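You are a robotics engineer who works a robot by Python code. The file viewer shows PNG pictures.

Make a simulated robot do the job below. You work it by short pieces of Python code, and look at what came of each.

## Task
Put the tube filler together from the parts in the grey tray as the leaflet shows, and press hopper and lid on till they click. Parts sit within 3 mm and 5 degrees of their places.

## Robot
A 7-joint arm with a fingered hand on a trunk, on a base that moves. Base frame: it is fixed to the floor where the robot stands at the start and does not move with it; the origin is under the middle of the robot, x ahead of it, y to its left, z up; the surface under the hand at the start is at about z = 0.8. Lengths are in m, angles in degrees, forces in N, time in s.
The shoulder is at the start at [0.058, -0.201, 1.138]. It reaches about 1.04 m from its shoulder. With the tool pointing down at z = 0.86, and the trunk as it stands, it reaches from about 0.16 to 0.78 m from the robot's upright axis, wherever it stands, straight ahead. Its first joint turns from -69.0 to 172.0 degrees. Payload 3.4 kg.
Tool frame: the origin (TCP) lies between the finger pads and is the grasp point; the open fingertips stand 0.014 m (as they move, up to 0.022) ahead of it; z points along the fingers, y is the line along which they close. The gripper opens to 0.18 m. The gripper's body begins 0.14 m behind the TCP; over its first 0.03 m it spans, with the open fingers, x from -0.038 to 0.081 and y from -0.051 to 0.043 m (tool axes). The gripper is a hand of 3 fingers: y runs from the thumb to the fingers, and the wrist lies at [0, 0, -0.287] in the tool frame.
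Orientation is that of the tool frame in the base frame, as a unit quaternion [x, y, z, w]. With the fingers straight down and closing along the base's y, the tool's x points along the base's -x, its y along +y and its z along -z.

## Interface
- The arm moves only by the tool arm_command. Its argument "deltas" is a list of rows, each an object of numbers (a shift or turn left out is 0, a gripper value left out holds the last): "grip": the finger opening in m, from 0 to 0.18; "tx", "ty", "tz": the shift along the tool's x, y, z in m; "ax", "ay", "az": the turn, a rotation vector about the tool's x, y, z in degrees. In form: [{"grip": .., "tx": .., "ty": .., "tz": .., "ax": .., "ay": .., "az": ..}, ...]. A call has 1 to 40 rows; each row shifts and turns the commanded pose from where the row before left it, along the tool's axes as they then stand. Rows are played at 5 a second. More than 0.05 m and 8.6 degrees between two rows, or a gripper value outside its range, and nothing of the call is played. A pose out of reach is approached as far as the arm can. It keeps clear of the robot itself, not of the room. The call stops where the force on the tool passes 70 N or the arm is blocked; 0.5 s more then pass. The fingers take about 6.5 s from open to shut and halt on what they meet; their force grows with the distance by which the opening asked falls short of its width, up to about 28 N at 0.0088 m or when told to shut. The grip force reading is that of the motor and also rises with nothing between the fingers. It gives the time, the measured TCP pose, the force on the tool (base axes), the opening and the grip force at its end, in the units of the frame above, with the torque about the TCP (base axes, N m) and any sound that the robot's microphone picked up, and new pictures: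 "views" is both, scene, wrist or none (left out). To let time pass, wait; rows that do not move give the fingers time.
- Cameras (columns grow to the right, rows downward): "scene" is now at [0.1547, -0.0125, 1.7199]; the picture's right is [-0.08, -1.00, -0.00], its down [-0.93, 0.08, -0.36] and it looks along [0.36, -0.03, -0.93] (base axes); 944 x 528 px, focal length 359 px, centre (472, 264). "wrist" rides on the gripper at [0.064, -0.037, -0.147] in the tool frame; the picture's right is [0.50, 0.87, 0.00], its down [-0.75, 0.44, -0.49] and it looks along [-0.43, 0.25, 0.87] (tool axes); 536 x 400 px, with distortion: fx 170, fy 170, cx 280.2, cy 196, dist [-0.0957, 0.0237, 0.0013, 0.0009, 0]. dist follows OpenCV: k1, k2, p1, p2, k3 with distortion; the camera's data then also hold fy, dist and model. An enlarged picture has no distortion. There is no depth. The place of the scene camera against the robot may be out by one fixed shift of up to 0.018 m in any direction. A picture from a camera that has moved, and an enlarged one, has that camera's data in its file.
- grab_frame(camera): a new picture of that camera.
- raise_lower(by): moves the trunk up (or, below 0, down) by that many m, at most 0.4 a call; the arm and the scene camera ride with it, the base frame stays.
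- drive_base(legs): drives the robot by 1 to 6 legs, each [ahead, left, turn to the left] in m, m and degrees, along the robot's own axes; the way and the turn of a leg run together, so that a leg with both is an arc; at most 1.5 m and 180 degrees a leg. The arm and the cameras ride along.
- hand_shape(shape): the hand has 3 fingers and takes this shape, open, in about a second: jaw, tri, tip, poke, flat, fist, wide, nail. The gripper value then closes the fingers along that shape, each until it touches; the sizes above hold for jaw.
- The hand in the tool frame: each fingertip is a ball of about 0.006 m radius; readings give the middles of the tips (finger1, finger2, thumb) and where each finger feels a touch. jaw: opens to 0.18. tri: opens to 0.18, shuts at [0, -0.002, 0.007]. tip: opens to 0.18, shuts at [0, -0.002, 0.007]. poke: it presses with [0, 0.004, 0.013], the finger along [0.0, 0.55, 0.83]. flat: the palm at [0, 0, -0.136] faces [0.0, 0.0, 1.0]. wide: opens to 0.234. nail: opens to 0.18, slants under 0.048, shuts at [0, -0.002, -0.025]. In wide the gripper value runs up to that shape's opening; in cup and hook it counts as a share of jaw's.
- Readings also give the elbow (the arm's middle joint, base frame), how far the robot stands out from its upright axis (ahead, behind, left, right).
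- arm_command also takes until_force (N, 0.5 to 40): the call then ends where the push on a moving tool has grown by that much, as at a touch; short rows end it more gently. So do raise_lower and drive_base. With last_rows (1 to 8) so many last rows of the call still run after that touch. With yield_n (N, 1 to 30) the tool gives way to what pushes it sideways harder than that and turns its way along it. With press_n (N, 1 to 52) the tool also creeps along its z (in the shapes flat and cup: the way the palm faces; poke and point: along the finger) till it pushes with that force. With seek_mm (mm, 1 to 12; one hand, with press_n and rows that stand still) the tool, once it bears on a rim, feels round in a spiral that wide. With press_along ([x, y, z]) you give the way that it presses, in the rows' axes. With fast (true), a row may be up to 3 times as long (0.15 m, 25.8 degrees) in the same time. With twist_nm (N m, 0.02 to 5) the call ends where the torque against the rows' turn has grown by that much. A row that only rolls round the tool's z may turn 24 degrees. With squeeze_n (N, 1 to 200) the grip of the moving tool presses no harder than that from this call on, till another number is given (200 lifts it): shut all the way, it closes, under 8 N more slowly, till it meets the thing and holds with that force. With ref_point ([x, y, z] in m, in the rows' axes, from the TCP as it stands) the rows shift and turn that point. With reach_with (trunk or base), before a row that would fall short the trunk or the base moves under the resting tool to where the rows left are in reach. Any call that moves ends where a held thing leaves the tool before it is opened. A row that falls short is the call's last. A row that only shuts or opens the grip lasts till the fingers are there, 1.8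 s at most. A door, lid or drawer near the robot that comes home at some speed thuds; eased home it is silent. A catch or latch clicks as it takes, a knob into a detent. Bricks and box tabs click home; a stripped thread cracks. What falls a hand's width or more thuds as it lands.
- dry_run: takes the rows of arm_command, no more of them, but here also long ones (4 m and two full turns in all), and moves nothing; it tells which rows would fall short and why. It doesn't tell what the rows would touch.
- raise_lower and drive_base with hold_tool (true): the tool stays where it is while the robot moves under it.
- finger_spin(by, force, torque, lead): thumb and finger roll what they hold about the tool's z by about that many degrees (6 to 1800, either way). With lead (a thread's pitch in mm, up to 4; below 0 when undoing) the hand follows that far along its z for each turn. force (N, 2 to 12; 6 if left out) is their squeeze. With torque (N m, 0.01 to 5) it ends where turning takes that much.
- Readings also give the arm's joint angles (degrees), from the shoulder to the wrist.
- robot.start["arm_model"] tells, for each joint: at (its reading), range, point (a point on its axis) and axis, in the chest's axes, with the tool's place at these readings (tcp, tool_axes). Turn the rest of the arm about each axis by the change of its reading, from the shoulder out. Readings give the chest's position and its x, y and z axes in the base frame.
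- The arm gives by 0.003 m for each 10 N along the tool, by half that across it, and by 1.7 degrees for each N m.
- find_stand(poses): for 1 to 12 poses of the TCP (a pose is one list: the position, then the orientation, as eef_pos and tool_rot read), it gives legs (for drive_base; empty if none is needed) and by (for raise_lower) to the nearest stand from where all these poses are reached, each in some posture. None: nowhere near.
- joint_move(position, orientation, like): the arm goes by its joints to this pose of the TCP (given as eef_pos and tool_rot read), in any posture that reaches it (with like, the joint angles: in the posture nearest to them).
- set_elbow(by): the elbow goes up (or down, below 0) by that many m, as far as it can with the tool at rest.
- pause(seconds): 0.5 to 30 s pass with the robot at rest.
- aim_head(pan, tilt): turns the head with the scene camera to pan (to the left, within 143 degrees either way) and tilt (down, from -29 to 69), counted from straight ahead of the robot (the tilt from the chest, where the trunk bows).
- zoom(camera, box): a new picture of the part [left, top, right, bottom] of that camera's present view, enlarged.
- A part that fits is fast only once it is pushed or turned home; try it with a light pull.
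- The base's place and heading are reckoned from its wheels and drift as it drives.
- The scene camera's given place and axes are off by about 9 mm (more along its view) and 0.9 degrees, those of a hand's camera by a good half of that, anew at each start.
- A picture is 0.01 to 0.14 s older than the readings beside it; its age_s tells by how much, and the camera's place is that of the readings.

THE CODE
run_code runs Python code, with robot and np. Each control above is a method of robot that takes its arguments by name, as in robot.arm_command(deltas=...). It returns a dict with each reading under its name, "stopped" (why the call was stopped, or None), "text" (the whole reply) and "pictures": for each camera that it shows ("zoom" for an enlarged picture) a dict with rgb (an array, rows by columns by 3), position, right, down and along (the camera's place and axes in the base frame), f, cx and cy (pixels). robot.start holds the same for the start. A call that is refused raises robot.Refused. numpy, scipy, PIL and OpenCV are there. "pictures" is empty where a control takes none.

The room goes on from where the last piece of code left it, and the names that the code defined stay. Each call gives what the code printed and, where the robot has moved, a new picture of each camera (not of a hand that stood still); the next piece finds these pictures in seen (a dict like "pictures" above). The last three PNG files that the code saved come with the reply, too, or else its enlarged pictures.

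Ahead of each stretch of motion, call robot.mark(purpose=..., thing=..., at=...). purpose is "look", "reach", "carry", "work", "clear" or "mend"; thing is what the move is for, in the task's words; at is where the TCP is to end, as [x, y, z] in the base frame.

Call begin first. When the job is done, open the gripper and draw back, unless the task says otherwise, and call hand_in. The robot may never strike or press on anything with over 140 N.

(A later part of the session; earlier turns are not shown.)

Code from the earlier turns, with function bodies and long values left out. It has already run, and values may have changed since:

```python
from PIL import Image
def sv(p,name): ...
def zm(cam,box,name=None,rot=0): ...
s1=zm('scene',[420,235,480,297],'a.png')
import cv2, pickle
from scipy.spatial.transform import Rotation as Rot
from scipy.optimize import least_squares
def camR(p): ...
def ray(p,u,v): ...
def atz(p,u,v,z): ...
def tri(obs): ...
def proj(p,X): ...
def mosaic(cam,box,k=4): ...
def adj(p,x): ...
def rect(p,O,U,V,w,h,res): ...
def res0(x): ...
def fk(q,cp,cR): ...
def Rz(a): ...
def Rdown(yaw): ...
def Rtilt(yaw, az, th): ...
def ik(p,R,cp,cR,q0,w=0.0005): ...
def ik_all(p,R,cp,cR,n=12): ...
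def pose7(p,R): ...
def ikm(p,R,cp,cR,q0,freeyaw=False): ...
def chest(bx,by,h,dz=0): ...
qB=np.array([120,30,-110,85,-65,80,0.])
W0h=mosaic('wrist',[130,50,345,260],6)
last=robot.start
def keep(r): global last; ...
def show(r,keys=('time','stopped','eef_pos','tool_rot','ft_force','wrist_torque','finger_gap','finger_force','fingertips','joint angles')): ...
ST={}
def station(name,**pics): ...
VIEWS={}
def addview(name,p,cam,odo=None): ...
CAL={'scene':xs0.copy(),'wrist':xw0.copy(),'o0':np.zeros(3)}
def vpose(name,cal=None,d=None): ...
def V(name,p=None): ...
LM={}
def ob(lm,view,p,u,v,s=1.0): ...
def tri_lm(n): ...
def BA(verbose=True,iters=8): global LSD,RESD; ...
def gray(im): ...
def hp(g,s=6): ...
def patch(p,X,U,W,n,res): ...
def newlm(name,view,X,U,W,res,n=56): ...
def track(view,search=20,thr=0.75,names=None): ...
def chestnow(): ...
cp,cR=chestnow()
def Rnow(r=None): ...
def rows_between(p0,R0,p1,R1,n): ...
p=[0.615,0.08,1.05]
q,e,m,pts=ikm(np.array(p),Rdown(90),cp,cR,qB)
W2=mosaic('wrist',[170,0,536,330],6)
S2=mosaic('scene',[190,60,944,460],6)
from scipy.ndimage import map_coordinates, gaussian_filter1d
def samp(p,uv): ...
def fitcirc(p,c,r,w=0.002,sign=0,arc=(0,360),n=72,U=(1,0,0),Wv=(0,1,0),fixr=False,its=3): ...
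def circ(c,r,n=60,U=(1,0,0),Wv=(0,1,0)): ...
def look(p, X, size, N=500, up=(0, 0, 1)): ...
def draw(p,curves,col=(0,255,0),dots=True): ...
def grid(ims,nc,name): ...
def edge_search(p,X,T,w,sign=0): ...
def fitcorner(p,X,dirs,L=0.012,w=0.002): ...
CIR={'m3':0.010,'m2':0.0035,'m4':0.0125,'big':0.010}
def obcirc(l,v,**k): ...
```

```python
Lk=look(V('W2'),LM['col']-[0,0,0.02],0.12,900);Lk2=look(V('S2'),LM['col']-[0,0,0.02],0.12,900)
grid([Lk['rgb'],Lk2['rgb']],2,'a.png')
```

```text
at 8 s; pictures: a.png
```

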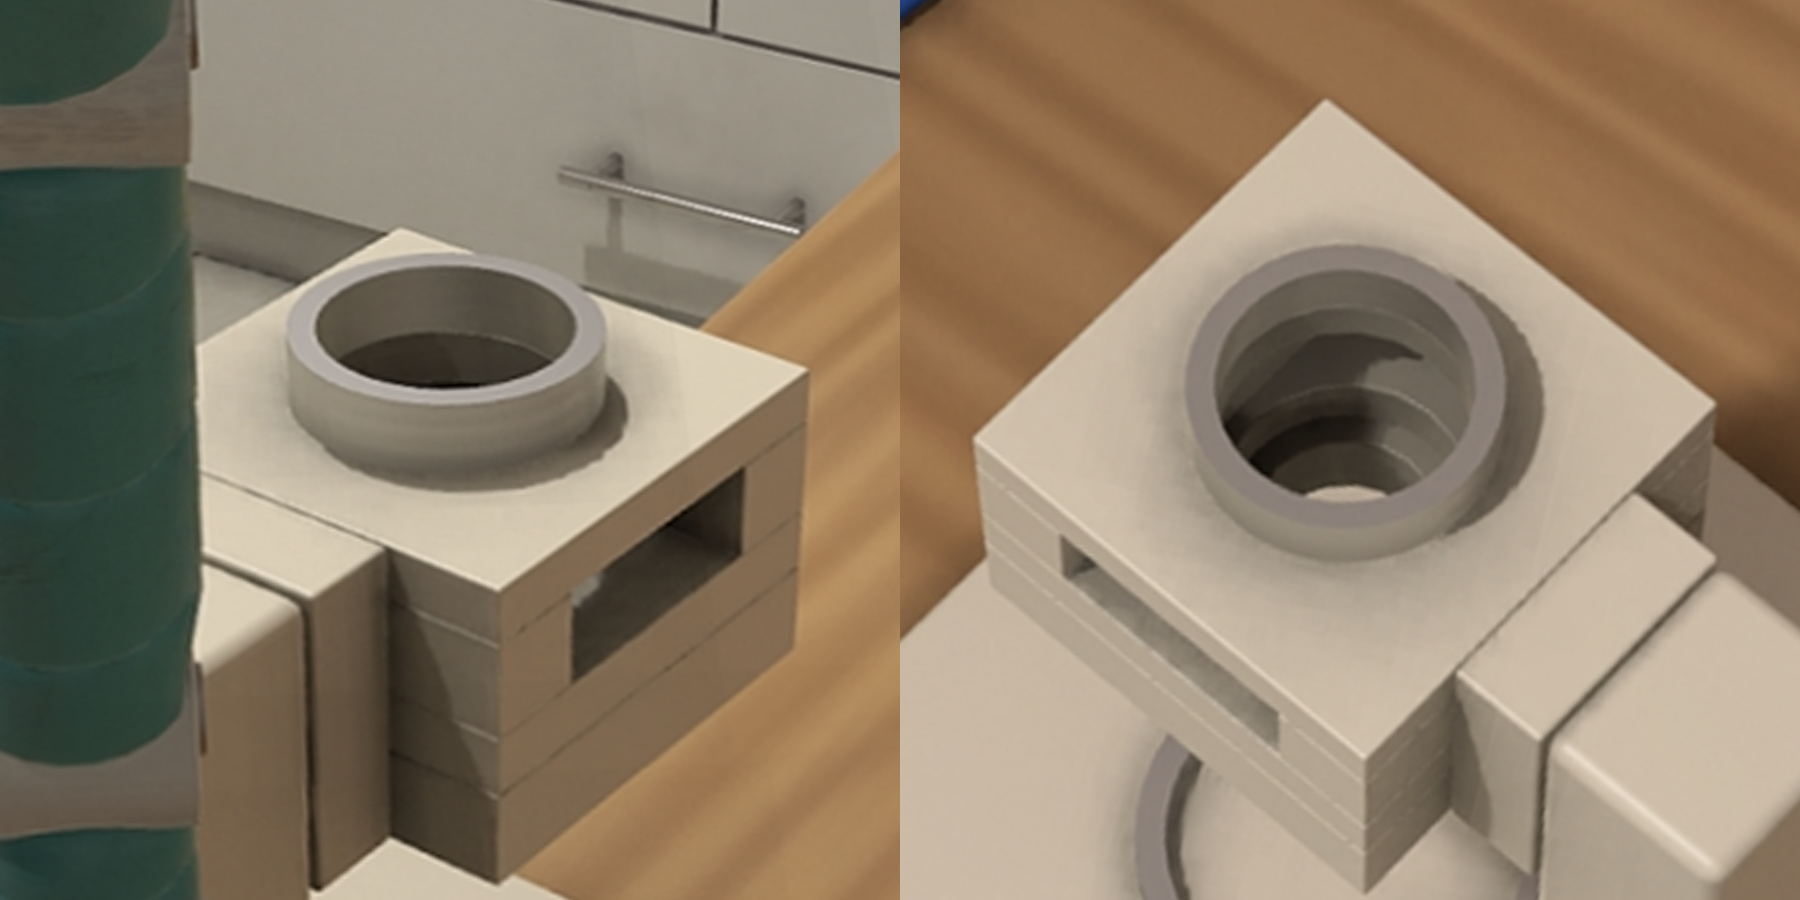

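```python
def obl(l,v,L,u,w,s=0.7):
    o,d=ray(L,u,w);p=V(v);ob(l,v,p,*proj(p,o+d*0.5)[0],s)
for n,uv in dict(A=(808,369),B=(499,590),D=(398,227),Bb=(498,885),col=(446,325)).items(): obl(n,'W2',Lk,*uv)
for n,uv in dict(A=(1326,98),B=(1715,406),C=(1366,759),D=(975,438),Cb=(1366,894),col=(1345,386)).items(): obl(n,'S2',Lk2,uv[0]-900,uv[1])
BA(False)
CIR['col']=0.0175
def standframe():
    global SC,SU,SV,SYAW
    u=LM['A']+LM['B']-LM['C']-LM['D'];v=LM['A']+LM['D']-LM['B']-LM['C']
    SYAW=(np.degrees(np.arctan2(u[1],u[0]))+np.degrees(np.arctan2(v[1],v[0]))-90)/2
    SU=Rz(SYAW)[:,0];SV=Rz(SYAW)[:,1];SC=(LM['A']+LM['B']+LM['C']+LM['D'])/4
    print('stand',SC,SYAW,np.linalg.norm(u)/2,np.linalg.norm(v)/2,'collar',LM['col'])
standframe()
def obstand(v,which='ABCD'):
    p=V(v)
    for l,(a,b_) in dict(A=(-1,-1),B=(-1,1),C=(1,1),D=(1,-1)).items():
        if l not in which: continue
        uv,e,s=fitcorner(p,LM[l],[(a*SU,0.016),(b_*SV,0.02)],w=0.0015)
        print(v,l,np.round(uv-proj(p,LM[l])[0],1),round(e,2),round(s,1),end=' | ')
        if e<0.8 and s>3: ob(l,v,p,*uv,0.6)
    print()
for v in ['S0','S1','W1','W2','S2']: obstand(v);obcirc('col',v,w=0.0015)
BA();standframe()
def onplane(p,u,v,X0,n):
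    o,d=ray(p,u,v);return o+d*((X0-o)@n)/(d@n)
def loc(X): X=np.array(X)-SC;return np.round(np.array([X@SU,X@SV,X[2]])*1000,1)
Lk_=dict(Lk);
for uv in [(571,595),(573,683),(746,467),(743,555),(499,590),(808,369),(498,885),(498,795),(795,648)]: print(uv,loc(onplane(Lk,*uv,SC+SU*0.035,SU)))
for l in ['m2','m3','m4','big']: print(l,LM[l],LSD[l])
```

```text
stand [0.4822 0.405  0.9559] -13.58627422744119 0.0693686507373578 0.06940307238809341 collar [0.4824 0.4051 0.9662]
S0 A [-0.1 -0.3] 0.04 56.8 | S0 B [-0.2  0.2] 0.2 13.5 | S0 C [-1.2  3.3] 0.18 39.1 | S0 D [-0.6  0.4] 0.19 28.6 | 
col S0 [-0.1  0.1  0. ] 17.01 0.05
S1 A [-0.  -0.3] 0.2 58.1 | S1 B [ 0.1 -0.3] 0.0 62.7 | S1 C [-0.5  0.8] 0.18 30.0 | S1 D [-1.3  0.4] 0.0 30.8 | 
col S1 [-0.1  0.1  0. ] 17.08 0.03
W1 A [-0.2  0.1] 0.0 53.5 | W1 B [-0.5  0. ] 0.02 65.3 | W1 C [ 0.1 -0.4] 0.0 62.4 | W1 D [ 0.2 -0.1] 0.0 55.1 | 
col W1 [-0.1 -0.2  0. ] 17.04 0.03
W2 A [-0.3 -0.1] 0.0 57.9 | W2 B [ 0.1 -0.5] 0.0 72.9 | W2 C [ 4.1 -1.2] 1.68 0.7 | W2 D [-0.5  0. ] 0.2 50.1 | 
col W2 [ 0.  -0.3  0. ] 17.09 0.04
S2 A [-0.1 -0.5] 0.0 61.0 | S2 B [ 0.3 -0.6] 0.0 65.4 | S2 C [-0.2  0.4] 0.0 30.4 | S2 D [-1.1  0. ] 0.0 32.0 | 
col S2 [-0.  0.  0.] 17.08 0.03
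scene [ 14.62   3.88 -11.46   0.46   0.4   -0.46] +- [2.06 1.42 3.35 0.09 0.12 0.25]
wrist [-1.25 -2.14  1.16 -0.07  0.3   0.59] +- [1.24 1.19 2.4  0.08 0.14 0.23]
o0 [-0.74 -0.27  0.11] +- [1.79 1.27 0.07]
S0 [ 0.42 -0.38  0.11  0.06  0.06 -0.01] (84, 0.22)
W0 [ 0.56 -0.15  0.08  0.01 -0.04 -0.04] (91, 0.15)
S1 [-0.25  0.04 -0.02 -0.03 -0.02 -0.  ] (75, 0.18)
W1 [-0.5   0.08 -0.02 -0.03  0.06 -0.01] (80, 0.19)
W2 [-0.1   0.01 -0.03  0.01 -0.    0.08] (14, 0.17)
S2 [-0.11  0.35 -0.13 -0.02 -0.03  0.  ] (79, 0.17)
stand [0.4823 0.4052 0.9556] -13.691577982033671 0.06974182971288777 0.06968994333066048 collar [0.4825 0.4052 0.9658]
(571, 595) [ 35.  -20.7  -7.1]
(573, 683) [ 35.  -19.9 -20.7]
(746, 467) [35.  18.8 -7.1]
(743, 555) [ 35.   19.1 -20.8]
(499, 590) [ 35.  -35.8   1.2]
(808, 369) [35.  33.2  1.4]
(498, 885) [ 35.  -35.5 -43.1]
(498, 795) [ 35.  -35.6 -29.1]
(795, 648) [ 35.   33.8 -43.4]
m2 [0.5633 0.012  0.8122] [0.0012 0.0009 0.0021]
m3 [0.644  0.071  0.8671] [0.0011 0.0009 0.0022]
m4 [ 0.3809 -0.0897  0.8293] [0.0016 0.0012 0.0021]
big [0.4954 0.01   0.8122] [0.0012 0.0009 0.0021]
at 8 s; pictures: none, as the robot has not moved
```

```python
from scipy.spatial.transform import Slerp
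CMD={'p':np.array([0.615,0.08,1.05]),'R':Rdown(90),'g':0.18}
def plan(wps,v=0.18,wv=35,acc=0.35,blend=0.05,nmin=1,start=None):
    st=start or CMD
    P=[st['p']];Rs=[st['R']];G=[st['g']]
    for w in wps:
        P.append(np.array(w[0],float));Rs.append(Rs[-1] if len(w)<2 or w[1] is None else w[1]);G.append(G[-1] if len(w)<3 or w[2] is None else w[2])
    P=np.array(P);RR=Rot.from_matrix(np.array(Rs))
    seg=np.maximum(np.linalg.norm(np.diff(P,axis=0),axis=1),np.degrees((RR[:-1].inv()*RR[1:]).magnitude())/wv*v)+1e-7
    S=np.r_[0,np.cumsum(seg)];L=S[-1]
    ta=min(v/acc,np.sqrt(L/acc));vp=acc*ta;T=ta+L/vp;n=max(nmin,int(np.ceil(T*5)));t=np.arange(1,n+1)/n*T
    s=np.where(t<ta,acc*t*t/2,np.where(t>T-ta,L-acc*(T-t)**2/2,vp*(t-ta/2))).clip(0,L)
    sl=Slerp(S,RR);lin=lambda x:np.array([np.interp(x,S,P[:,k]) for k in range(3)])
    out=[]
    for x in s:
        p=lin(x);R=sl(x)
        for i in range(1,len(P)-1):
            b=min(blend,seg[i-1]/2,seg[i]/2)
            if abs(x-S[i])<b:
                u=(x-S[i]+b)/(2*b);p=(1-u)**2*lin(S[i]-b)+2*u*(1-u)*P[i]+u*u*lin(S[i]+b)
                ra=(RR[i].inv()*sl(S[i]-b)).as_rotvec();rb=(RR[i].inv()*sl(S[i]+b)).as_rotvec();R=RR[i]*Rot.from_rotvec((1-u)**2*ra+u*u*rb)
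        out.append((p,R.as_matrix(),float(np.interp(x,S,G))))
    return out
def torows(poses,start=None):
    st=start or CMD;p,R,g=st['p'],st['R'],st['g'];rows=[]
    for k,(p1,R1,g1) in enumerate(poses):
        t=R.T@(p1-p);a=np.degrees(Rot.from_matrix(R.T@R1).as_rotvec())
        row=dict(tx=float(t[0]),ty=float(t[1]),tz=float(t[2]),ax=float(a[0]),ay=float(a[1]),az=float(a[2]))
        if abs(g1-g)>1e-6 and (abs(g1-poses[-1][2])<1e-9 or (abs(g1-g)>=0.003 and abs(g1-poses[-1][2])>=0.003)): row['grip']=g1;g=g1
        rows.append(row);p,R=p1,R1
    return rows
def brief(r):
    e=np.array(r['eef_pos'])-CMD['p'];ea=np.degrees(Rot.from_matrix(Rnow(r)@CMD['R'].T).as_rotvec())
    skip=('trunk travel','robot x','stands out','chest','head pan')
    print('\n'.join(l for l in r['text'].split('\n') if not l.startswith(skip)));print('stopped',r['stopped'],'| cmd',CMD['p'],'err mm',np.round(e*1000,1),'deg',np.round(ea,2),'chest',r['chest position'])
def play(poses,quiet=False,**k):
    for i in range(0,len(poses),40):
        part=poses[i:i+40]
        r=keep(robot.arm_command(deltas=torows(part),**k))
        if r['stopped']:
            CMD.update(p=np.array(r['eef_pos'],float),R=Rnow(r));break
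        CMD.update(p=part[-1][0],R=part[-1][1],g=part[-1][2])
    if not quiet or r['stopped']: brief(r)
    return r
def go(wps,v=0.18,wv=35,acc=0.35,blend=0.05,nmin=1,quiet=False,**k): return play(plan(wps,v,wv,acc,blend,nmin),quiet,**k)
def dry(wps,**k):
    ps=plan(wps,**k);st=int(np.ceil(len(ps)/40));ps=ps[::-1][::st][::-1];print(len(ps),robot.dry_run(deltas=torows(ps))['text'])
N=LM['m3']
dry([([N[0],N[1],0.87],),([N[0],N[1],0.95],),([0.56,0.22,1.07],),([SC[0],SC[1],1.07],),([SC[0],SC[1],0.98],)])
robot.mark(purpose='reach',thing='nozzle',at=[float(N[0]),float(N[1]),0.871])
r=go([([N[0],N[1],0.96],None,0.10),([N[0],N[1],0.90],None,0.06)],nmin=20)
```

```text
24 every row is in reach
fingertips at the last pose, as now bent (base frame): [[0.434, 0.322, 0.973], [0.434, 0.488, 0.973], [0.578, 0.405, 0.973]]
time: 13.4
eef_pos: [0.6449, 0.0715, 0.9003]
tool_rot: [0.708, -0.706, -0.002, -0.003]
ft_force: [-0.5, -0.4, 0.3]
wrist_torque: [0.0, 0.01, 0.0]
finger_gap: 0.0593
finger_force: 0.0
shape: jaw
fingertips: [[0.031, 0.0176, 0.0071], [-0.0313, 0.0181, 0.0077], [0.0002, -0.0358, 0.007]]
joint angles: [123.5, 55.3, -120.6, 86.2, -75.0, 82.4, 43.4]
elbow: [0.4078, -0.1937, 1.2316]
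joints allow a turn about the tool's z of: [130.0, -210.0]
stopped None | cmd [0.644 0.071 0.9  ] err mm [0.9 0.5 0.3] deg [ 0.41 -0.08  0.16] chest [0.0271, 0.2057, 1.1395]
at 13 s; pictures: scene, wrist
```

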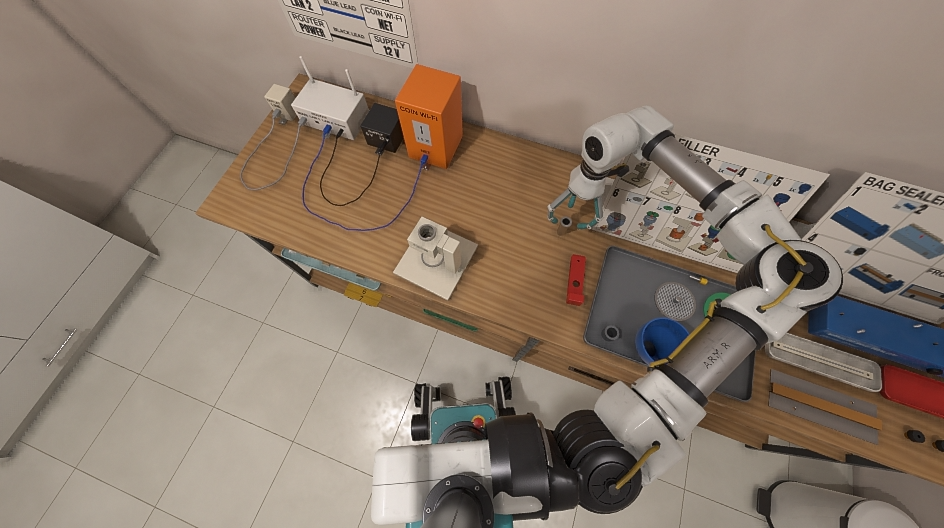

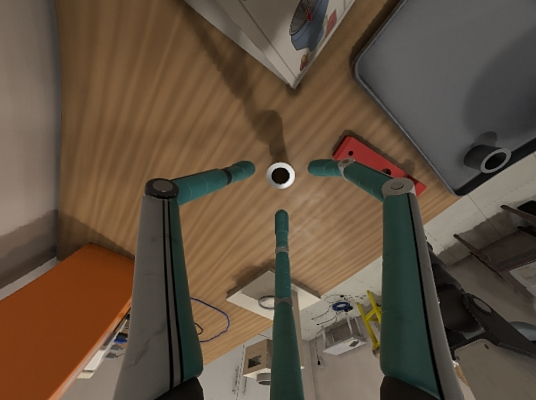

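```python
def snap(tag,wbox=(120,0,536,400),sbox=(190,60,850,460),k=6,thr=0.65):
    pics={}
    if wbox: pics['W']=mosaic('wrist',list(wbox),k);addview('W'+tag,pics['W'],'wrist');VIEWS['W'+tag]['st']=tag;print('W',track('W'+tag,thr=thr))
    if sbox: pics['S']=mosaic('scene',list(sbox),k);addview('S'+tag,pics['S'],'scene');VIEWS['S'+tag]['st']=tag;print('S',track('S'+tag,thr=thr))
    station(tag,**pics)
snap('3')
for v in ['W3','S3']:
    for l in ['m3','m2','m4']: obcirc(l,v)
obstand('S3');obcirc('col','S3');obstand('W3','AB')
BA();standframe();print(LM['m3'],LSD['m3'])
P=np.array(last['eef_pos'])
La=look(V('S3'),P+[0,0,0.05],0.22,900);Lb=look(V('W3'),P+[0,0,0.0],0.3,900,up=-V('W3')['down'])
grid([La['rgb'],Lb['rgb']],2,'a.png')
```

```text
W 2
S 47
m3 W3 [-0.7 -0.5  0. ] 10.45 0.02
m2 W3 [-0.5 -0.8  0. ] 3.65 0.02
m4 W3 [-0.5 -1.   0. ] 12.92 0.01
m3 S3 [ 0.8 -0.5  0. ] 10.36 0.02
m2 S3 [ 0.8 -0.6  0. ] 3.52 0.04
m4 S3 [ 0.7 -0.6  0. ] 12.91 0.04
S3 A [ 1.3 -1.4] 0.0 60.2 | S3 B [ 1.4 -1.5] 0.02 64.8 | S3 C [ 1.4 -1.5] 0.0 29.8 | S3 D [ 1.4 -1.3] 0.0 32.1 | 
col S3 [ 0.7 -0.4  0. ] 17.09 0.03
W3 A [4.2 1.7] 0.02 56.7 | W3 B [6.1 1.3] 0.24 51.8 | 
scene [ 14.79   4.1  -10.54   0.46   0.4   -0.39] +- [2.01 1.25 2.89 0.08 0.11 0.24]
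wrist [-1.32 -2.68  1.62 -0.09  0.27  0.68] +- [1.23 1.09 2.18 0.07 0.14 0.22]
o0 [-0.99 -0.1   0.12] +- [1.75 1.09 0.07]
S0 [ 0.43 -0.39  0.14  0.06  0.07  0.  ] (84, 0.21)
W0 [ 0.6  -0.17  0.1   0.01 -0.05 -0.06] (91, 0.14)
S1 [-0.2   0.   -0.04 -0.02 -0.02 -0.01] (75, 0.19)
W1 [-0.53  0.1  -0.04 -0.03  0.05 -0.03] (80, 0.2)
W2 [ 0.33 -0.04 -0.21  0.02  0.    0.06] (14, 0.25)
S2 [-0.08  0.3  -0.14 -0.01 -0.02 -0.  ] (79, 0.18)
W3 [-0.43  0.04  0.19 -0.01  0.01  0.06] (7, 0.41)
S3 [-0.1   0.1   0.01 -0.02 -0.02 -0.  ] (55, 0.14)
stand [0.4827 0.4046 0.9553] -13.783446603128787 0.06968246970128043 0.06968973320547847 collar [0.4828 0.4046 0.9655]
[0.6438 0.0705 0.8669] [0.001  0.0008 0.0021]
at 13 s; pictures: a.png
```

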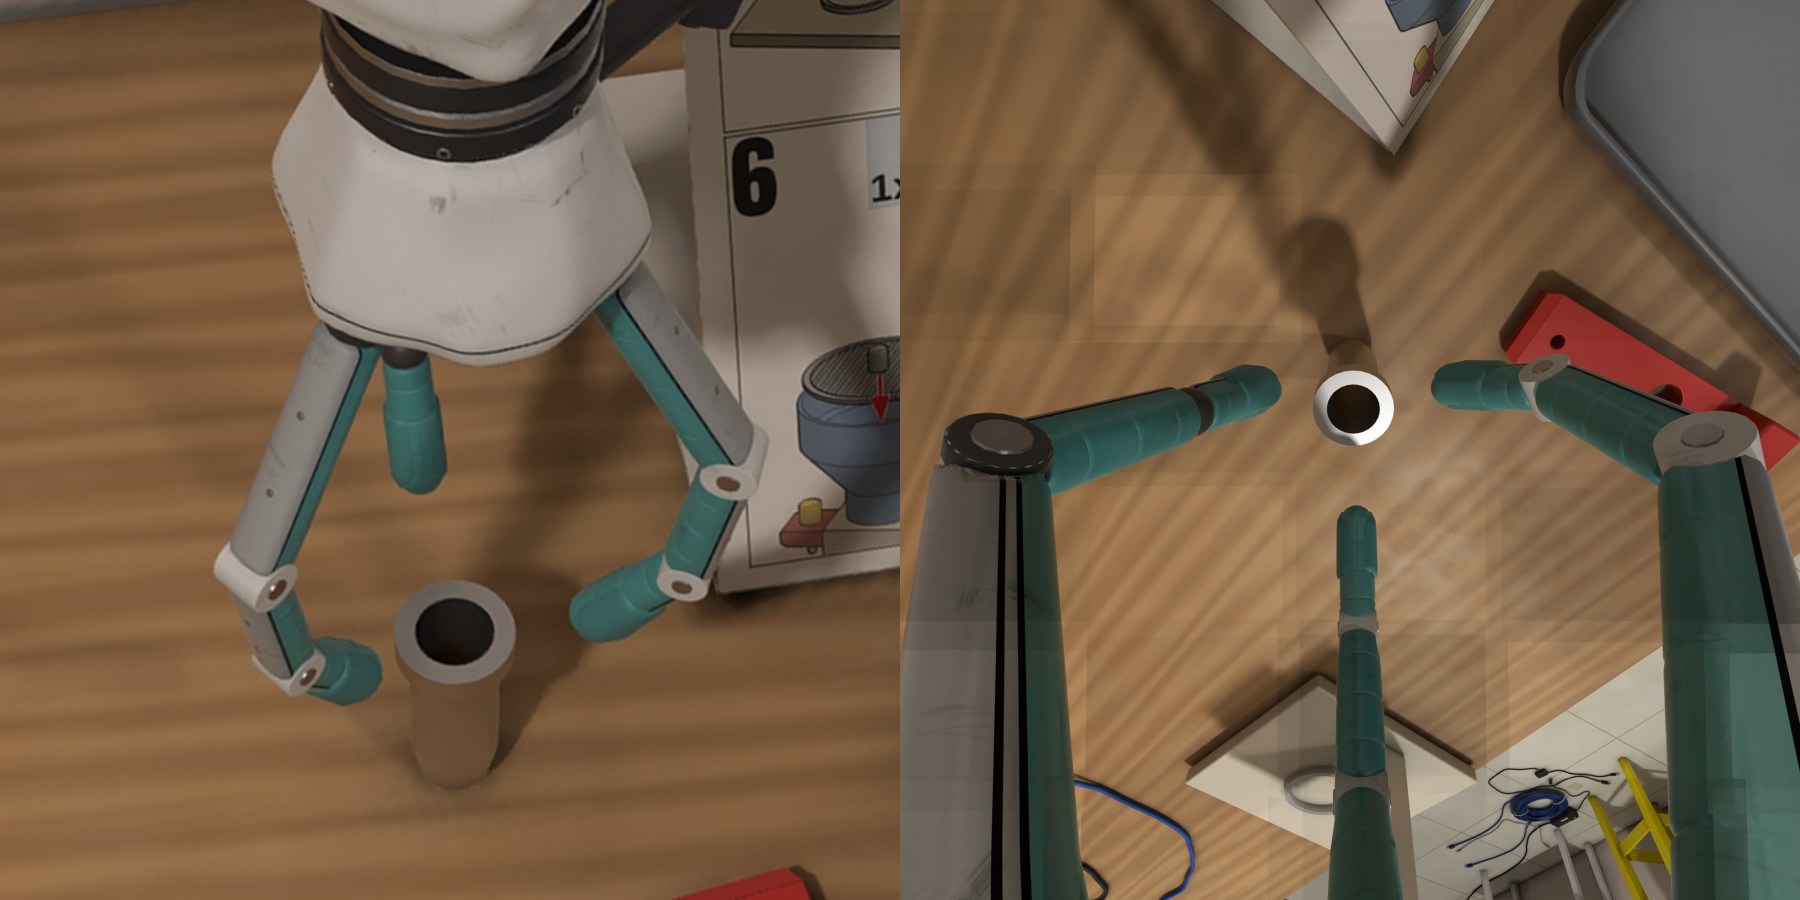

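```python
def toolpose(view):
    # the tool's pose that goes with the adjusted wrist view
    o,R=vpose(view);x=CAL['wrist'];Rn=R@cv2.Rodrigues(x[3:6])[0].T;on=o-Rn@x[:3]
    Rt=Rn@RCT.T;return on-Rt@PCT,Rt
Rs=[];Ps=[]
for s in ST.values():
    if 'W' in s: Rt=Rnow(s['r']);Rs.append(Rt.T@camR(s['W']));Ps.append(Rt.T@(s['W']['position']-np.array(s['r']['eef_pos'])))
print(np.array(Ps));RCT=Rot.from_matrix(np.array(Rs)).mean().as_matrix();PCT=np.mean(Ps,0);print(RCT.T,[np.round(np.degrees(Rot.from_matrix(R@RCT.T).as_rotvec()),3) for R in Rs])
Pt,Rt=toolpose('W3');print(Pt,last['eef_pos'])
rad=Rt@np.array([0.866,0.5,0]);nrm=Rt@np.array([0.5,-0.866,0])
for hw in (0.006,0.007,0.008):
  for L,uv,s in [(La,(728,484),-1),(Lb,(802,436),1),(La,(682,587),-1),(Lb,(646,366),1),(La,(598,613),0),(Lb,(554,385),0)]:
    X=onplane(L,*uv,Pt+nrm*s*hw,nrm)-Pt;print(hw,uv,round(X@rad*1000,1),round(X@Rt[:,2]*1000,1))
tips=Pt+np.array(last['fingertips'])@Rt.T
def ball(p,c,r):
    a=c-p['position'];a/=np.linalg.norm(a);u=np.cross(a,[0,0,1.]);u/=np.linalg.norm(u);return circ(c,r,30,u,np.cross(a,u))
La2=look(V('S3'),Pt,0.12,800);Lb2=look(V('W3'),Pt,0.12,800,up=-V('W3')['down'])
grid([draw(L,[ball(L,t,0.006) for t in tips]) for L in (La2,Lb2)],2,'a.png')
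```

```text
[[ 0.0642 -0.0375 -0.1456]
 [ 0.0638 -0.0355 -0.1464]
 [ 0.0634 -0.0372 -0.1466]
 [ 0.0647 -0.0354 -0.1467]]
[[ 0.4994  0.8664 -0.0006]
 [-0.7542  0.4344 -0.4924]
 [-0.4263  0.2464  0.8704]] [array([-0.096, -0.061, -0.049]), array([0.167, 0.008, 0.137]), array([-0.098, -0.016, -0.13 ]), array([0.028, 0.069, 0.042])]
[0.6443 0.071  0.9005] [0.6449, 0.0715, 0.9003]
0.006 (728, 484) 68.4 -69.4
0.006 (802, 436) 69.0 -72.4
0.006 (682, 587) 60.0 -20.5
0.006 (646, 366) 61.0 -23.1
0.006 (598, 613) 38.4 9.6
0.006 (554, 385) 38.9 7.9
0.007 (728, 484) 68.5 -70.9
0.007 (802, 436) 68.4 -73.6
0.007 (682, 587) 60.1 -22.0
0.007 (646, 366) 60.6 -25.1
0.007 (598, 613) 38.4 9.6
0.007 (554, 385) 38.9 7.9
0.008 (728, 484) 68.6 -72.4
0.008 (802, 436) 67.9 -74.8
0.008 (682, 587) 60.2 -23.6
0.008 (646, 366) 60.2 -27.1
0.008 (598, 613) 38.4 9.6
0.008 (554, 385) 38.9 7.9
at 13 s; pictures: a.png
```

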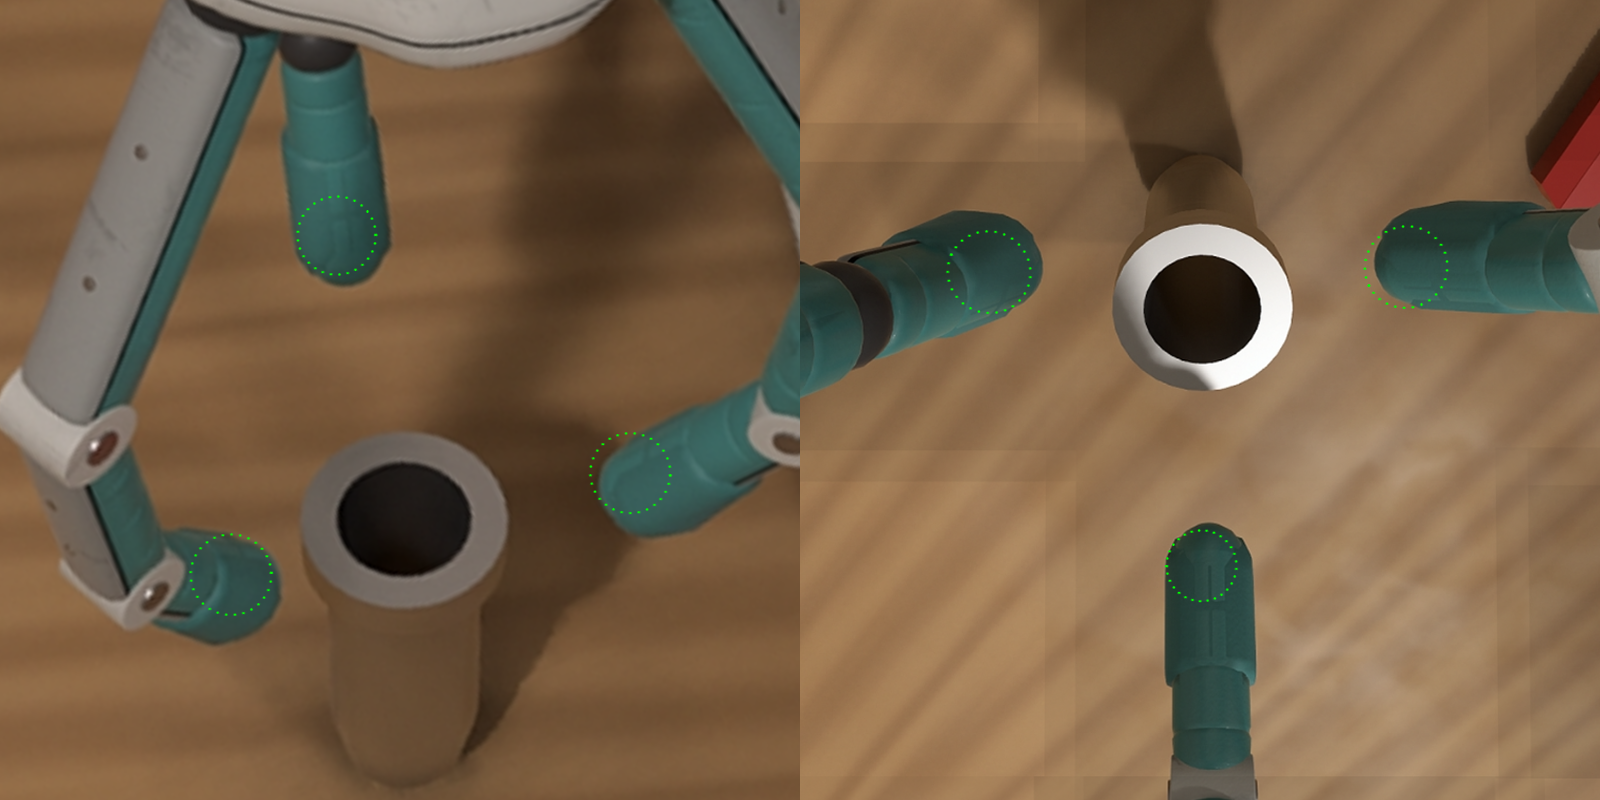

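```python
GC=0.0012*np.array([0.5,0.866,0])
print(np.degrees(Rot.from_matrix(Rt@CMD['R'].T).as_rotvec()),np.degrees(Rot.from_matrix(toolpose('W2')[1]@CMD['R'].T).as_rotvec()))
N=LM['m3'].copy();d=N-(Pt+Rt@GC)
tgt=CMD['p']+[d[0],d[1],0];tgt[2]=0.8700
ps=plan([(tgt,None,0.046)],v=0.06,acc=0.15)
ps+=[(tgt,CMD['R'],0.046),(tgt,CMD['R'],0.0),(tgt,CMD['R'],0.0)]
r=play(ps,squeeze_n=12)
```

```text
[ 0.3241 -0.0692  0.0695] [ 0.3091 -0.0426  0.0788]
time: 17.1
eef_pos: [0.643, 0.0707, 0.8695]
tool_rot: [0.708, -0.706, -0.002, -0.003]
ft_force: [-0.6, 0.4, 1.0]
mean force: [-0.01, -0.05, -0.04]
wrist_torque: [0.02, 0.0, 0.02]
finger_gap: 0.0001
finger_force: 3.1
shape: jaw
fingertips: [[0.004, 0.0036, 0.0083], [-0.0062, 0.0038, 0.0069], [0.0004, -0.0042, 0.0068]]
joint angles: [120.7, 55.5, -120.9, 86.6, -76.4, 79.4, 43.8]
elbow: [0.4068, -0.195, 1.2165]
joints allow a turn about the tool's z of: [130.0, -210.0]
stopped None | cmd [0.6445 0.0711 0.87  ] err mm [-1.5 -0.4 -0.5] deg [ 0.41 -0.08  0.16] chest [0.0271, 0.2052, 1.1387]
at 17 s; pictures: scene, wrist
```

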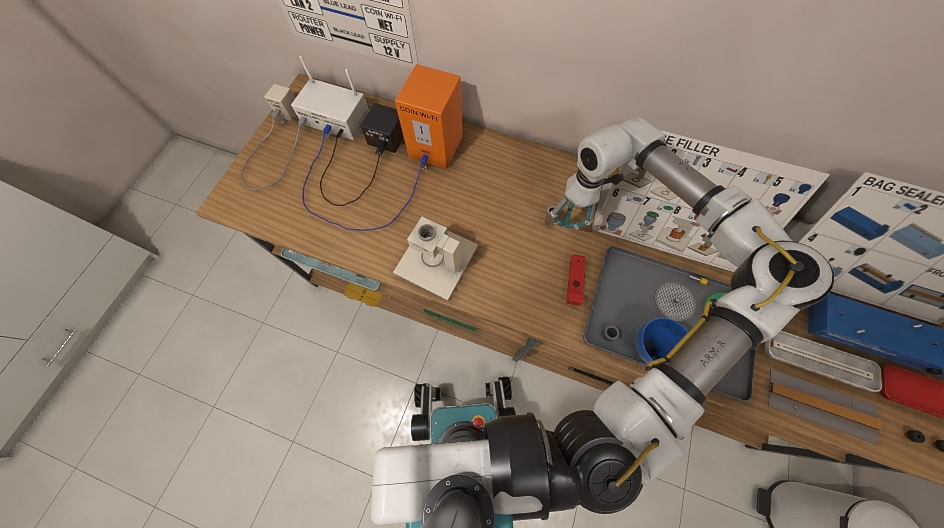

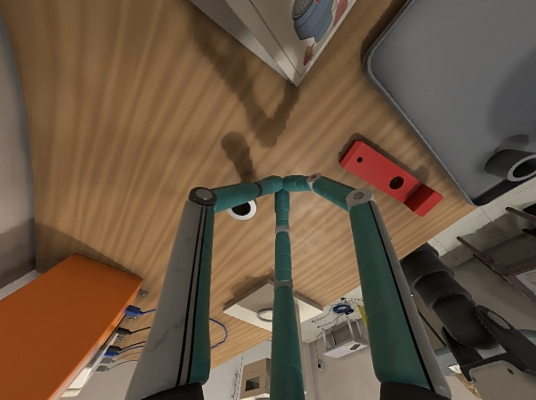

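```python
za=zm('wrist',[200,140,330,240],'a.png');zb=zm('scene',[525,180,615,245],'b.png')
print(za['age_s'])
```

```text
3.84 times; it has an f, cx and cy of its own
8.12 times; it has an f, cx and cy of its own
0.031
at 17 s; pictures: a.png, b.png
```

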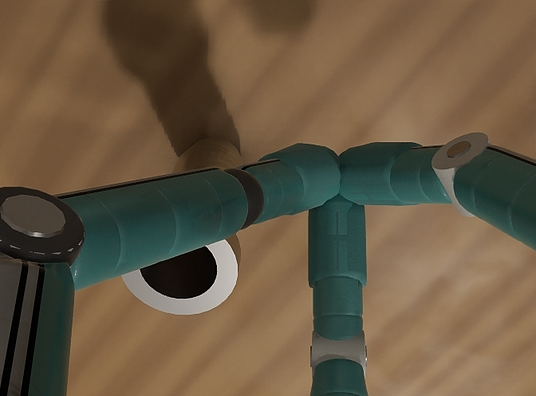

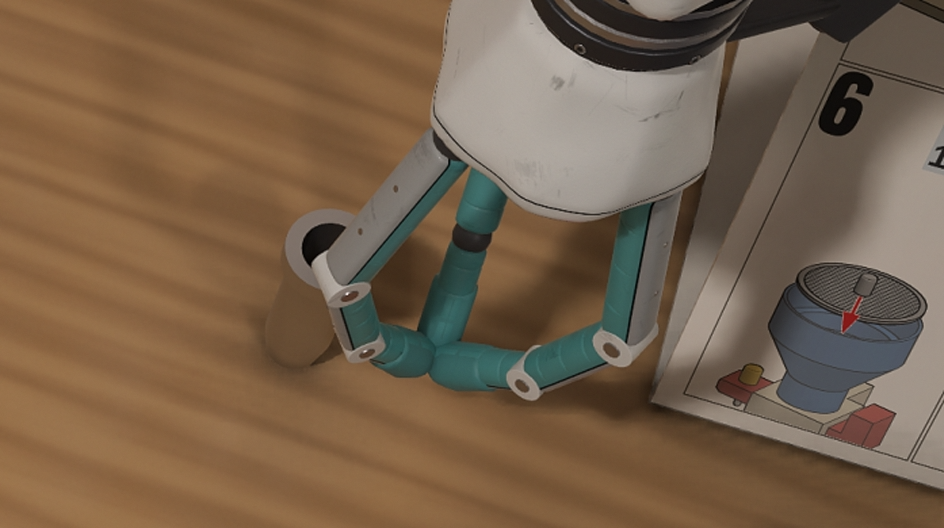

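```python
snap('4')
for v in ['W4','S4']:
    for l in ['m2','big']: obcirc(l,v)
obcirc('m4','S4');obstand('S4');obcirc('col','S4')
BA()
N2,e=tri([(V('W4',za),179,270),(V('S4',zb),326,247)]);print(N2,e,N2-N)
c1,r1,e1=fitcirc(V('W4'),[N2[0],N2[1],N[2]],0.016,w=0.003,arc=(30,220),fixr=True);print(c1,r1,e1)
c2,r2,e2=fitcirc(V('S4'),[N2[0],N2[1],N[2]],0.016,w=0.003,arc=(-10,150),fixr=True);print(c2,r2,e2)
Pt,Rt=toolpose('W4');print(Pt)
def nozcurves(c): return [circ(c,0.016,40),circ(c,0.0104,30),circ(c-[0,0,0.007],0.016,40),circ(c-[0,0,0.03],0.013,30),circ(c-[0,0,0.055],0.013,30),circ(c-[0,0,0.067],0.0105,30)]
grid([draw(look(V('W4'),c1-[0,0,0.02],0.09,600),nozcurves(c1)),draw(look(V('S4'),c1-[0,0,0.03],0.09,600),nozcurves(c1)),draw(look(V('W0',W0h),N-[0,0,0.03],0.09,600),nozcurves(N)),draw(look(V('S2'),N-[0,0,0.03],0.09,600),nozcurves(N))]+[draw(L,[ball(L,t,0.006) for t in Pt+np.array(last['fingertips'])@Rt.T]) for L in (look(V('S4'),Pt,0.08,600),look(V('W4'),Pt,0.06,600,up=-V('W4')['down']))],3,'a.png')
```

```text
W 1
S 43
m2 W4 [ 0.5 -1.7  0. ] 3.66 0.03
big W4 [ 0.8 -1.7  0. ] 10.1 0.04
m2 S4 [ 0.7 -0.4  0. ] 3.52 0.04
big S4 [ 0.7 -0.4  0. ] 9.99 0.04
m4 S4 [ 0.6 -0.5  0. ] 12.9 0.03
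S4 A [ 1.  -1.1] 0.0 60.1 | S4 B [ 1.  -1.4] 0.0 63.8 | S4 C [ 1.1 -1.2] 0.06 29.8 | S4 D [ 1.1 -1.2] 0.0 32.3 | 
col S4 [ 0.6 -0.3  0. ] 17.08 0.03
scene [ 14.45   3.96 -11.43   0.47   0.43  -0.34] +- [2.   1.22 2.75 0.07 0.11 0.24]
wrist [-1.43 -2.48  0.94 -0.09  0.24  0.72] +- [1.23 1.06 2.11 0.06 0.14 0.22]
o0 [-1.26 -0.42  0.13] +- [1.75 1.04 0.06]
S0 [ 0.44 -0.41  0.1   0.07  0.07  0.  ] (84, 0.21)
W0 [ 0.6  -0.17  0.09  0.01 -0.05 -0.06] (91, 0.14)
S1 [-0.18 -0.04 -0.02 -0.02 -0.01 -0.01] (75, 0.19)
W1 [-0.54  0.08 -0.01 -0.02  0.05 -0.04] (80, 0.2)
W2 [ 0.5  -0.3  -0.28  0.05  0.02  0.06] (14, 0.28)
S2 [-0.05  0.26 -0.13 -0.01 -0.02 -0.  ] (79, 0.19)
W3 [-0.23 -0.38  0.15  0.02  0.02  0.06] (7, 0.4)
S3 [-0.08  0.06  0.03 -0.02 -0.01 -0.  ] (55, 0.11)
W4 [-0.37  0.7   0.08 -0.07 -0.03  0.02] (3, 0.29)
S4 [-0.07  0.14 -0.03 -0.02 -0.02 -0.  ] (51, 0.11)
[0.6691 0.1117 0.8667] [0.0009, 0.0009] [ 0.0252  0.0412 -0.0002]
[0.6689 0.1101 0.8669] 0.016 1.8107414539544192e-05
[0.6691 0.11   0.8669] 0.016 2.9677479521529984e-05
[0.6441 0.0707 0.8696]
at 17 s; pictures: a.png
```

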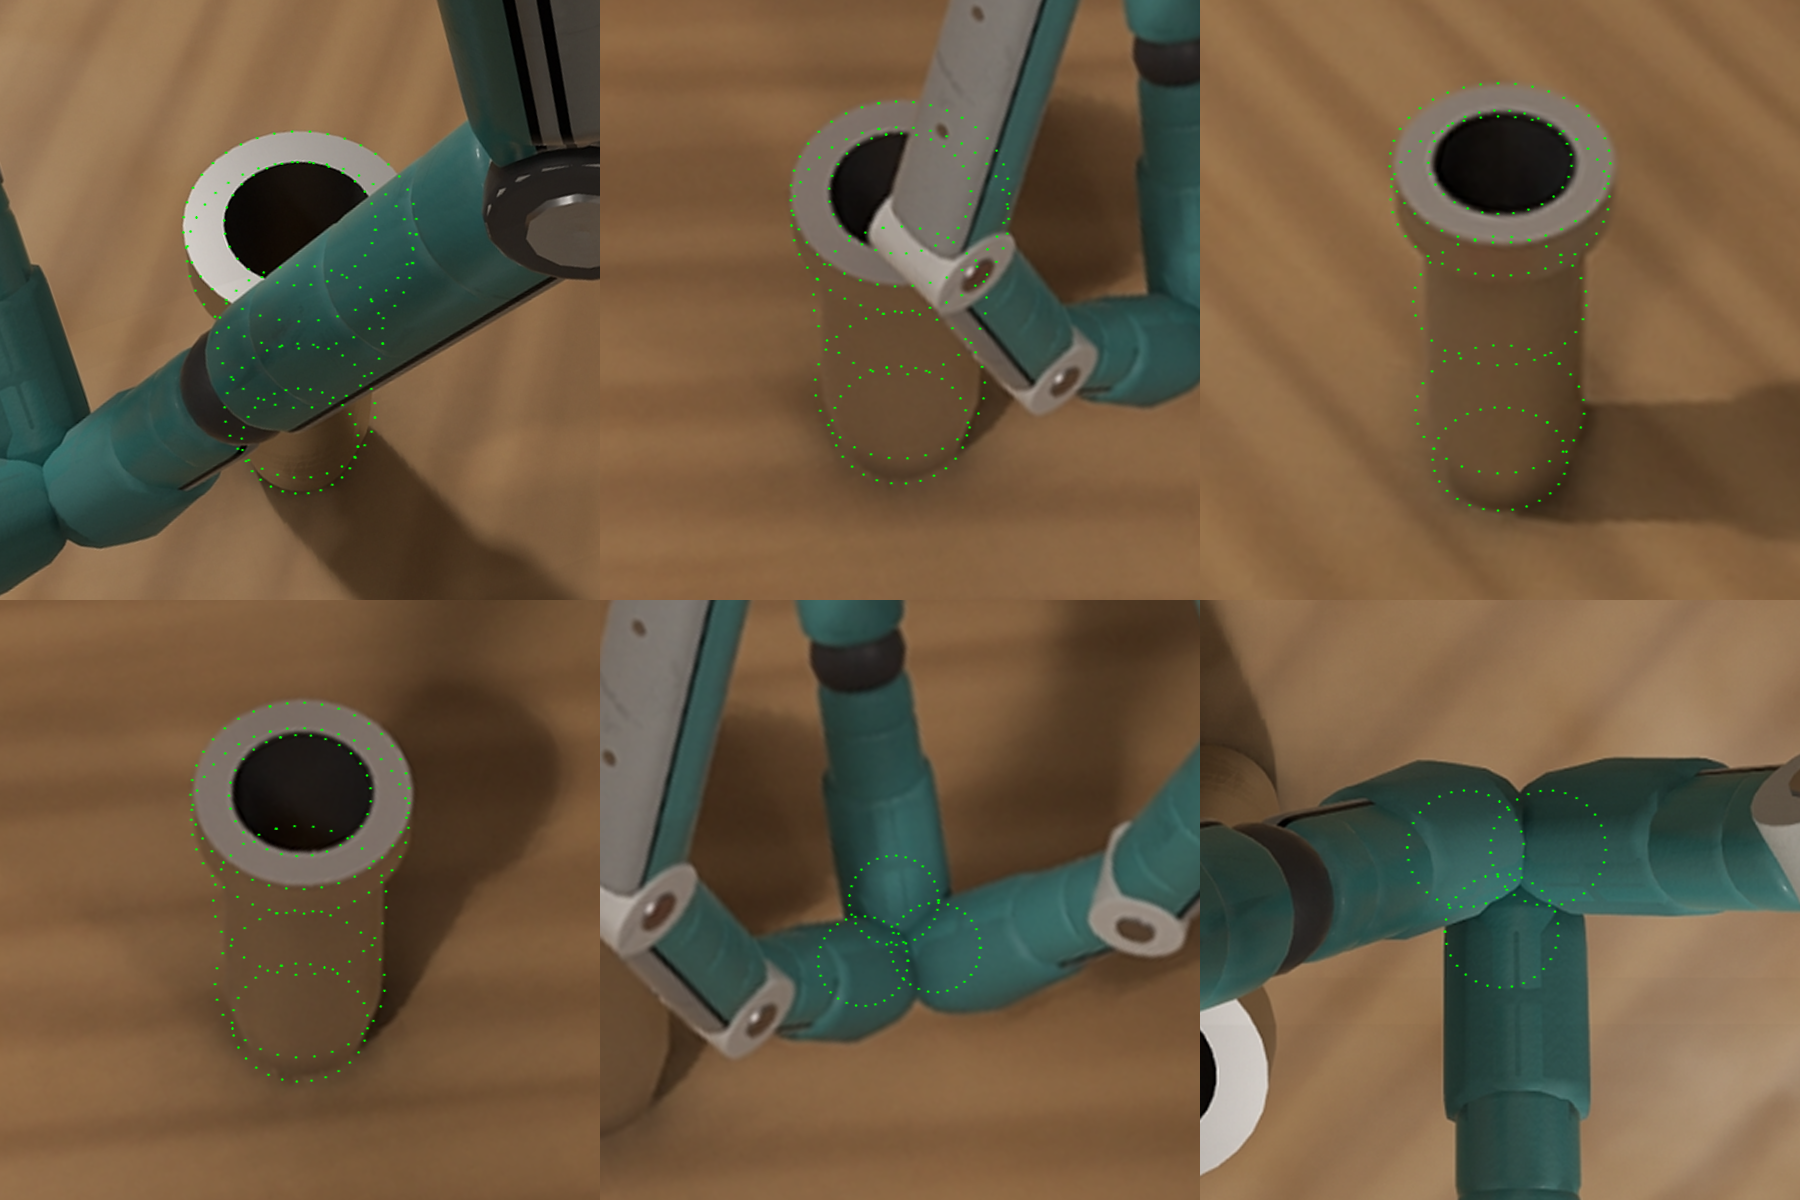

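```python
N=(c1+c2)/2
TC=Rot.from_rotvec(np.radians([-0.31,0.06,-0.07])).as_matrix()
R90=TC@Rdown(90)
print(Pt-CMD['p'])
tgt=N-Rt@GC+[0.0002,0.0002,0];tgt[2]=0.859
p0=CMD['p'].copy();R0=CMD['R'].copy()
robot.mark(purpose='mend',thing='nozzle',at=[float(a) for a in tgt])
ss=np.r_[np.linspace(0.01,0.3,12),0.4,0.55,0.7,0.85,0.95,1.0]
sl=Slerp([0,1],Rot.from_matrix([R0,R90]))
ps=[(p0+(tgt-p0)*s,sl(s).as_matrix(),0.06) for s in ss]+[(tgt,R90,0.06),(tgt,R90,0.034)]
r=play(ps)
za=zm('wrist',[235,150,325,217],'a.png');zb=zm('scene',[515,175,605,240],'b.png')
```

```text
[-0.0004 -0.0004 -0.0004]
time: 23.1
eef_pos: [0.6701, 0.1097, 0.8597]
tool_rot: [0.707, -0.707, 0.0, -0.001]
ft_force: [0.3, 0.0, 0.8]
mean force: [0.01, 0.21, 0.01]
wrist_torque: [0.01, -0.01, 0.0]
finger_gap: 0.0341
finger_force: 0.1
shape: jaw
fingertips: [[0.0197, 0.0118, 0.0085], [-0.021, 0.0117, 0.0083], [0.0002, -0.0238, 0.0072]]
joint angles: [118.4, 48.1, -121.4, 79.8, -73.7, 77.6, 43.6]
elbow: [0.4365, -0.1494, 1.2166]
joints allow a turn about the tool's z of: [130.0, -210.0]
stopped None | cmd [0.6702 0.1108 0.859 ] err mm [-0.1 -1.1  0.7] deg [ 0.39 -0.14  0.07] chest [0.0283, 0.2076, 1.1373]
5.83 times; it has an f, cx and cy of its own
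8.12 times; it has an f, cx and cy of its own
at 23 s; pictures: scene, wrist, a.png, b.png
```

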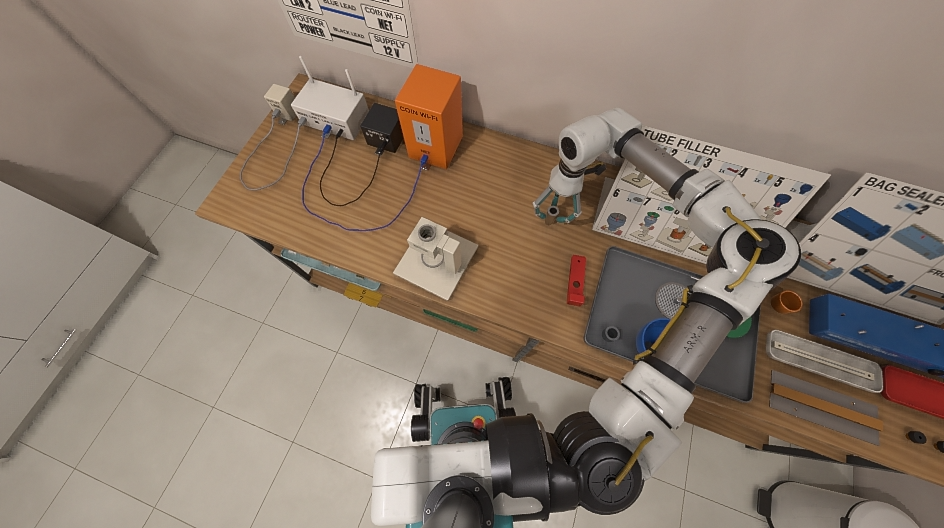

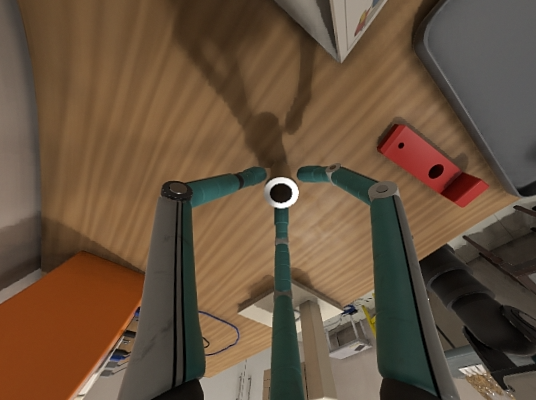

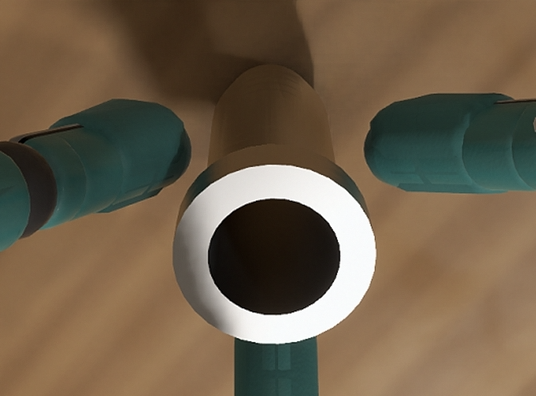

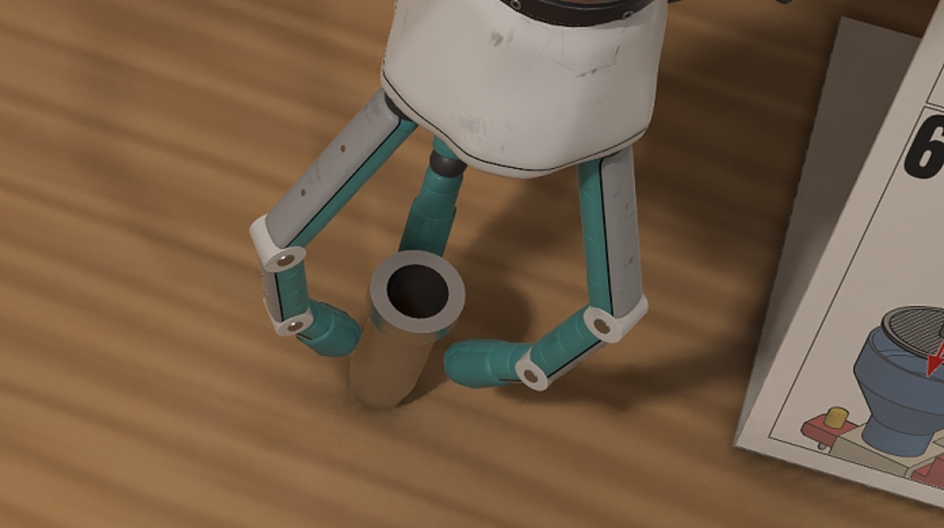

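```python
def grip(g,n=1,**k): return play([(CMD['p'],CMD['R'],g)]*n,**k)
def C(p,cam='wrist'): return adj(p,CAL[cam])
def toolof(p):
    R=camR(p)@RCT.T;return np.array(p['position'])-R@PCT,R
def intool(p):
    # picture with its camera in the tool frame
    q=dict(p);q.update(position=PCT.copy(),right=RCT[:,0],down=RCT[:,1],along=RCT[:,2]);return adj(q,CAL['wrist'])
c,rr,e=fitcirc(C(za),N,0.0104,w=0.002);print(c,rr,N)
Pt,Rt=toolof(za);print(Pt,Rt.T@(c-Pt),np.degrees(Rot.from_matrix(Rt@Rdown(90).T).as_rotvec()))
za0=za
r=grip(0.0205)
za=zm('wrist',[235,150,325,217],'a.png');zb=zm('scene',[515,175,605,240],'b.png')
```

```text
[0.6688 0.1109 0.8669] 0.01047376253848385 [0.669  0.11   0.8669]
[0.6693 0.1111 0.8599] [ 0.0002  0.0005 -0.007 ] [ 0.0401 -0.0512  0.0684]
time: 24.8
eef_pos: [0.6694, 0.1112, 0.8579]
tool_rot: [0.707, -0.707, 0.0, -0.001]
ft_force: [-0.8, 0.8, 0.4]
mean force: [-0.06, 0.04, -0.19]
wrist_torque: [-0.04, 0.06, 0.01]
finger_gap: 0.0225
finger_force: 7.3
shape: jaw
fingertips: [[0.0134, 0.008, 0.0066], [-0.0134, 0.0085, 0.007], [-0.0006, -0.0159, 0.0061]]
touch: [[0.0087, 0.0057, 0.0072], [-0.0107, 0.0066, 0.0068], [0.0001, -0.0127, 0.0067]]
joint angles: [118.3, 48.1, -121.4, 79.8, -73.7, 77.5, 43.6]
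elbow: [0.4386, -0.1487, 1.2172]
joints allow a turn about the tool's z of: [130.0, -210.0]
stopped None | cmd [0.6702 0.1108 0.859 ] err mm [-0.8  0.4 -1.1] deg [ 0.39 -0.14  0.07] chest [0.0283, 0.2076, 1.1373]
5.83 times; it has an f, cx and cy of its own
8.12 times; it has an f, cx and cy of its own
at 25 s; pictures: scene, wrist, a.png, b.png
```

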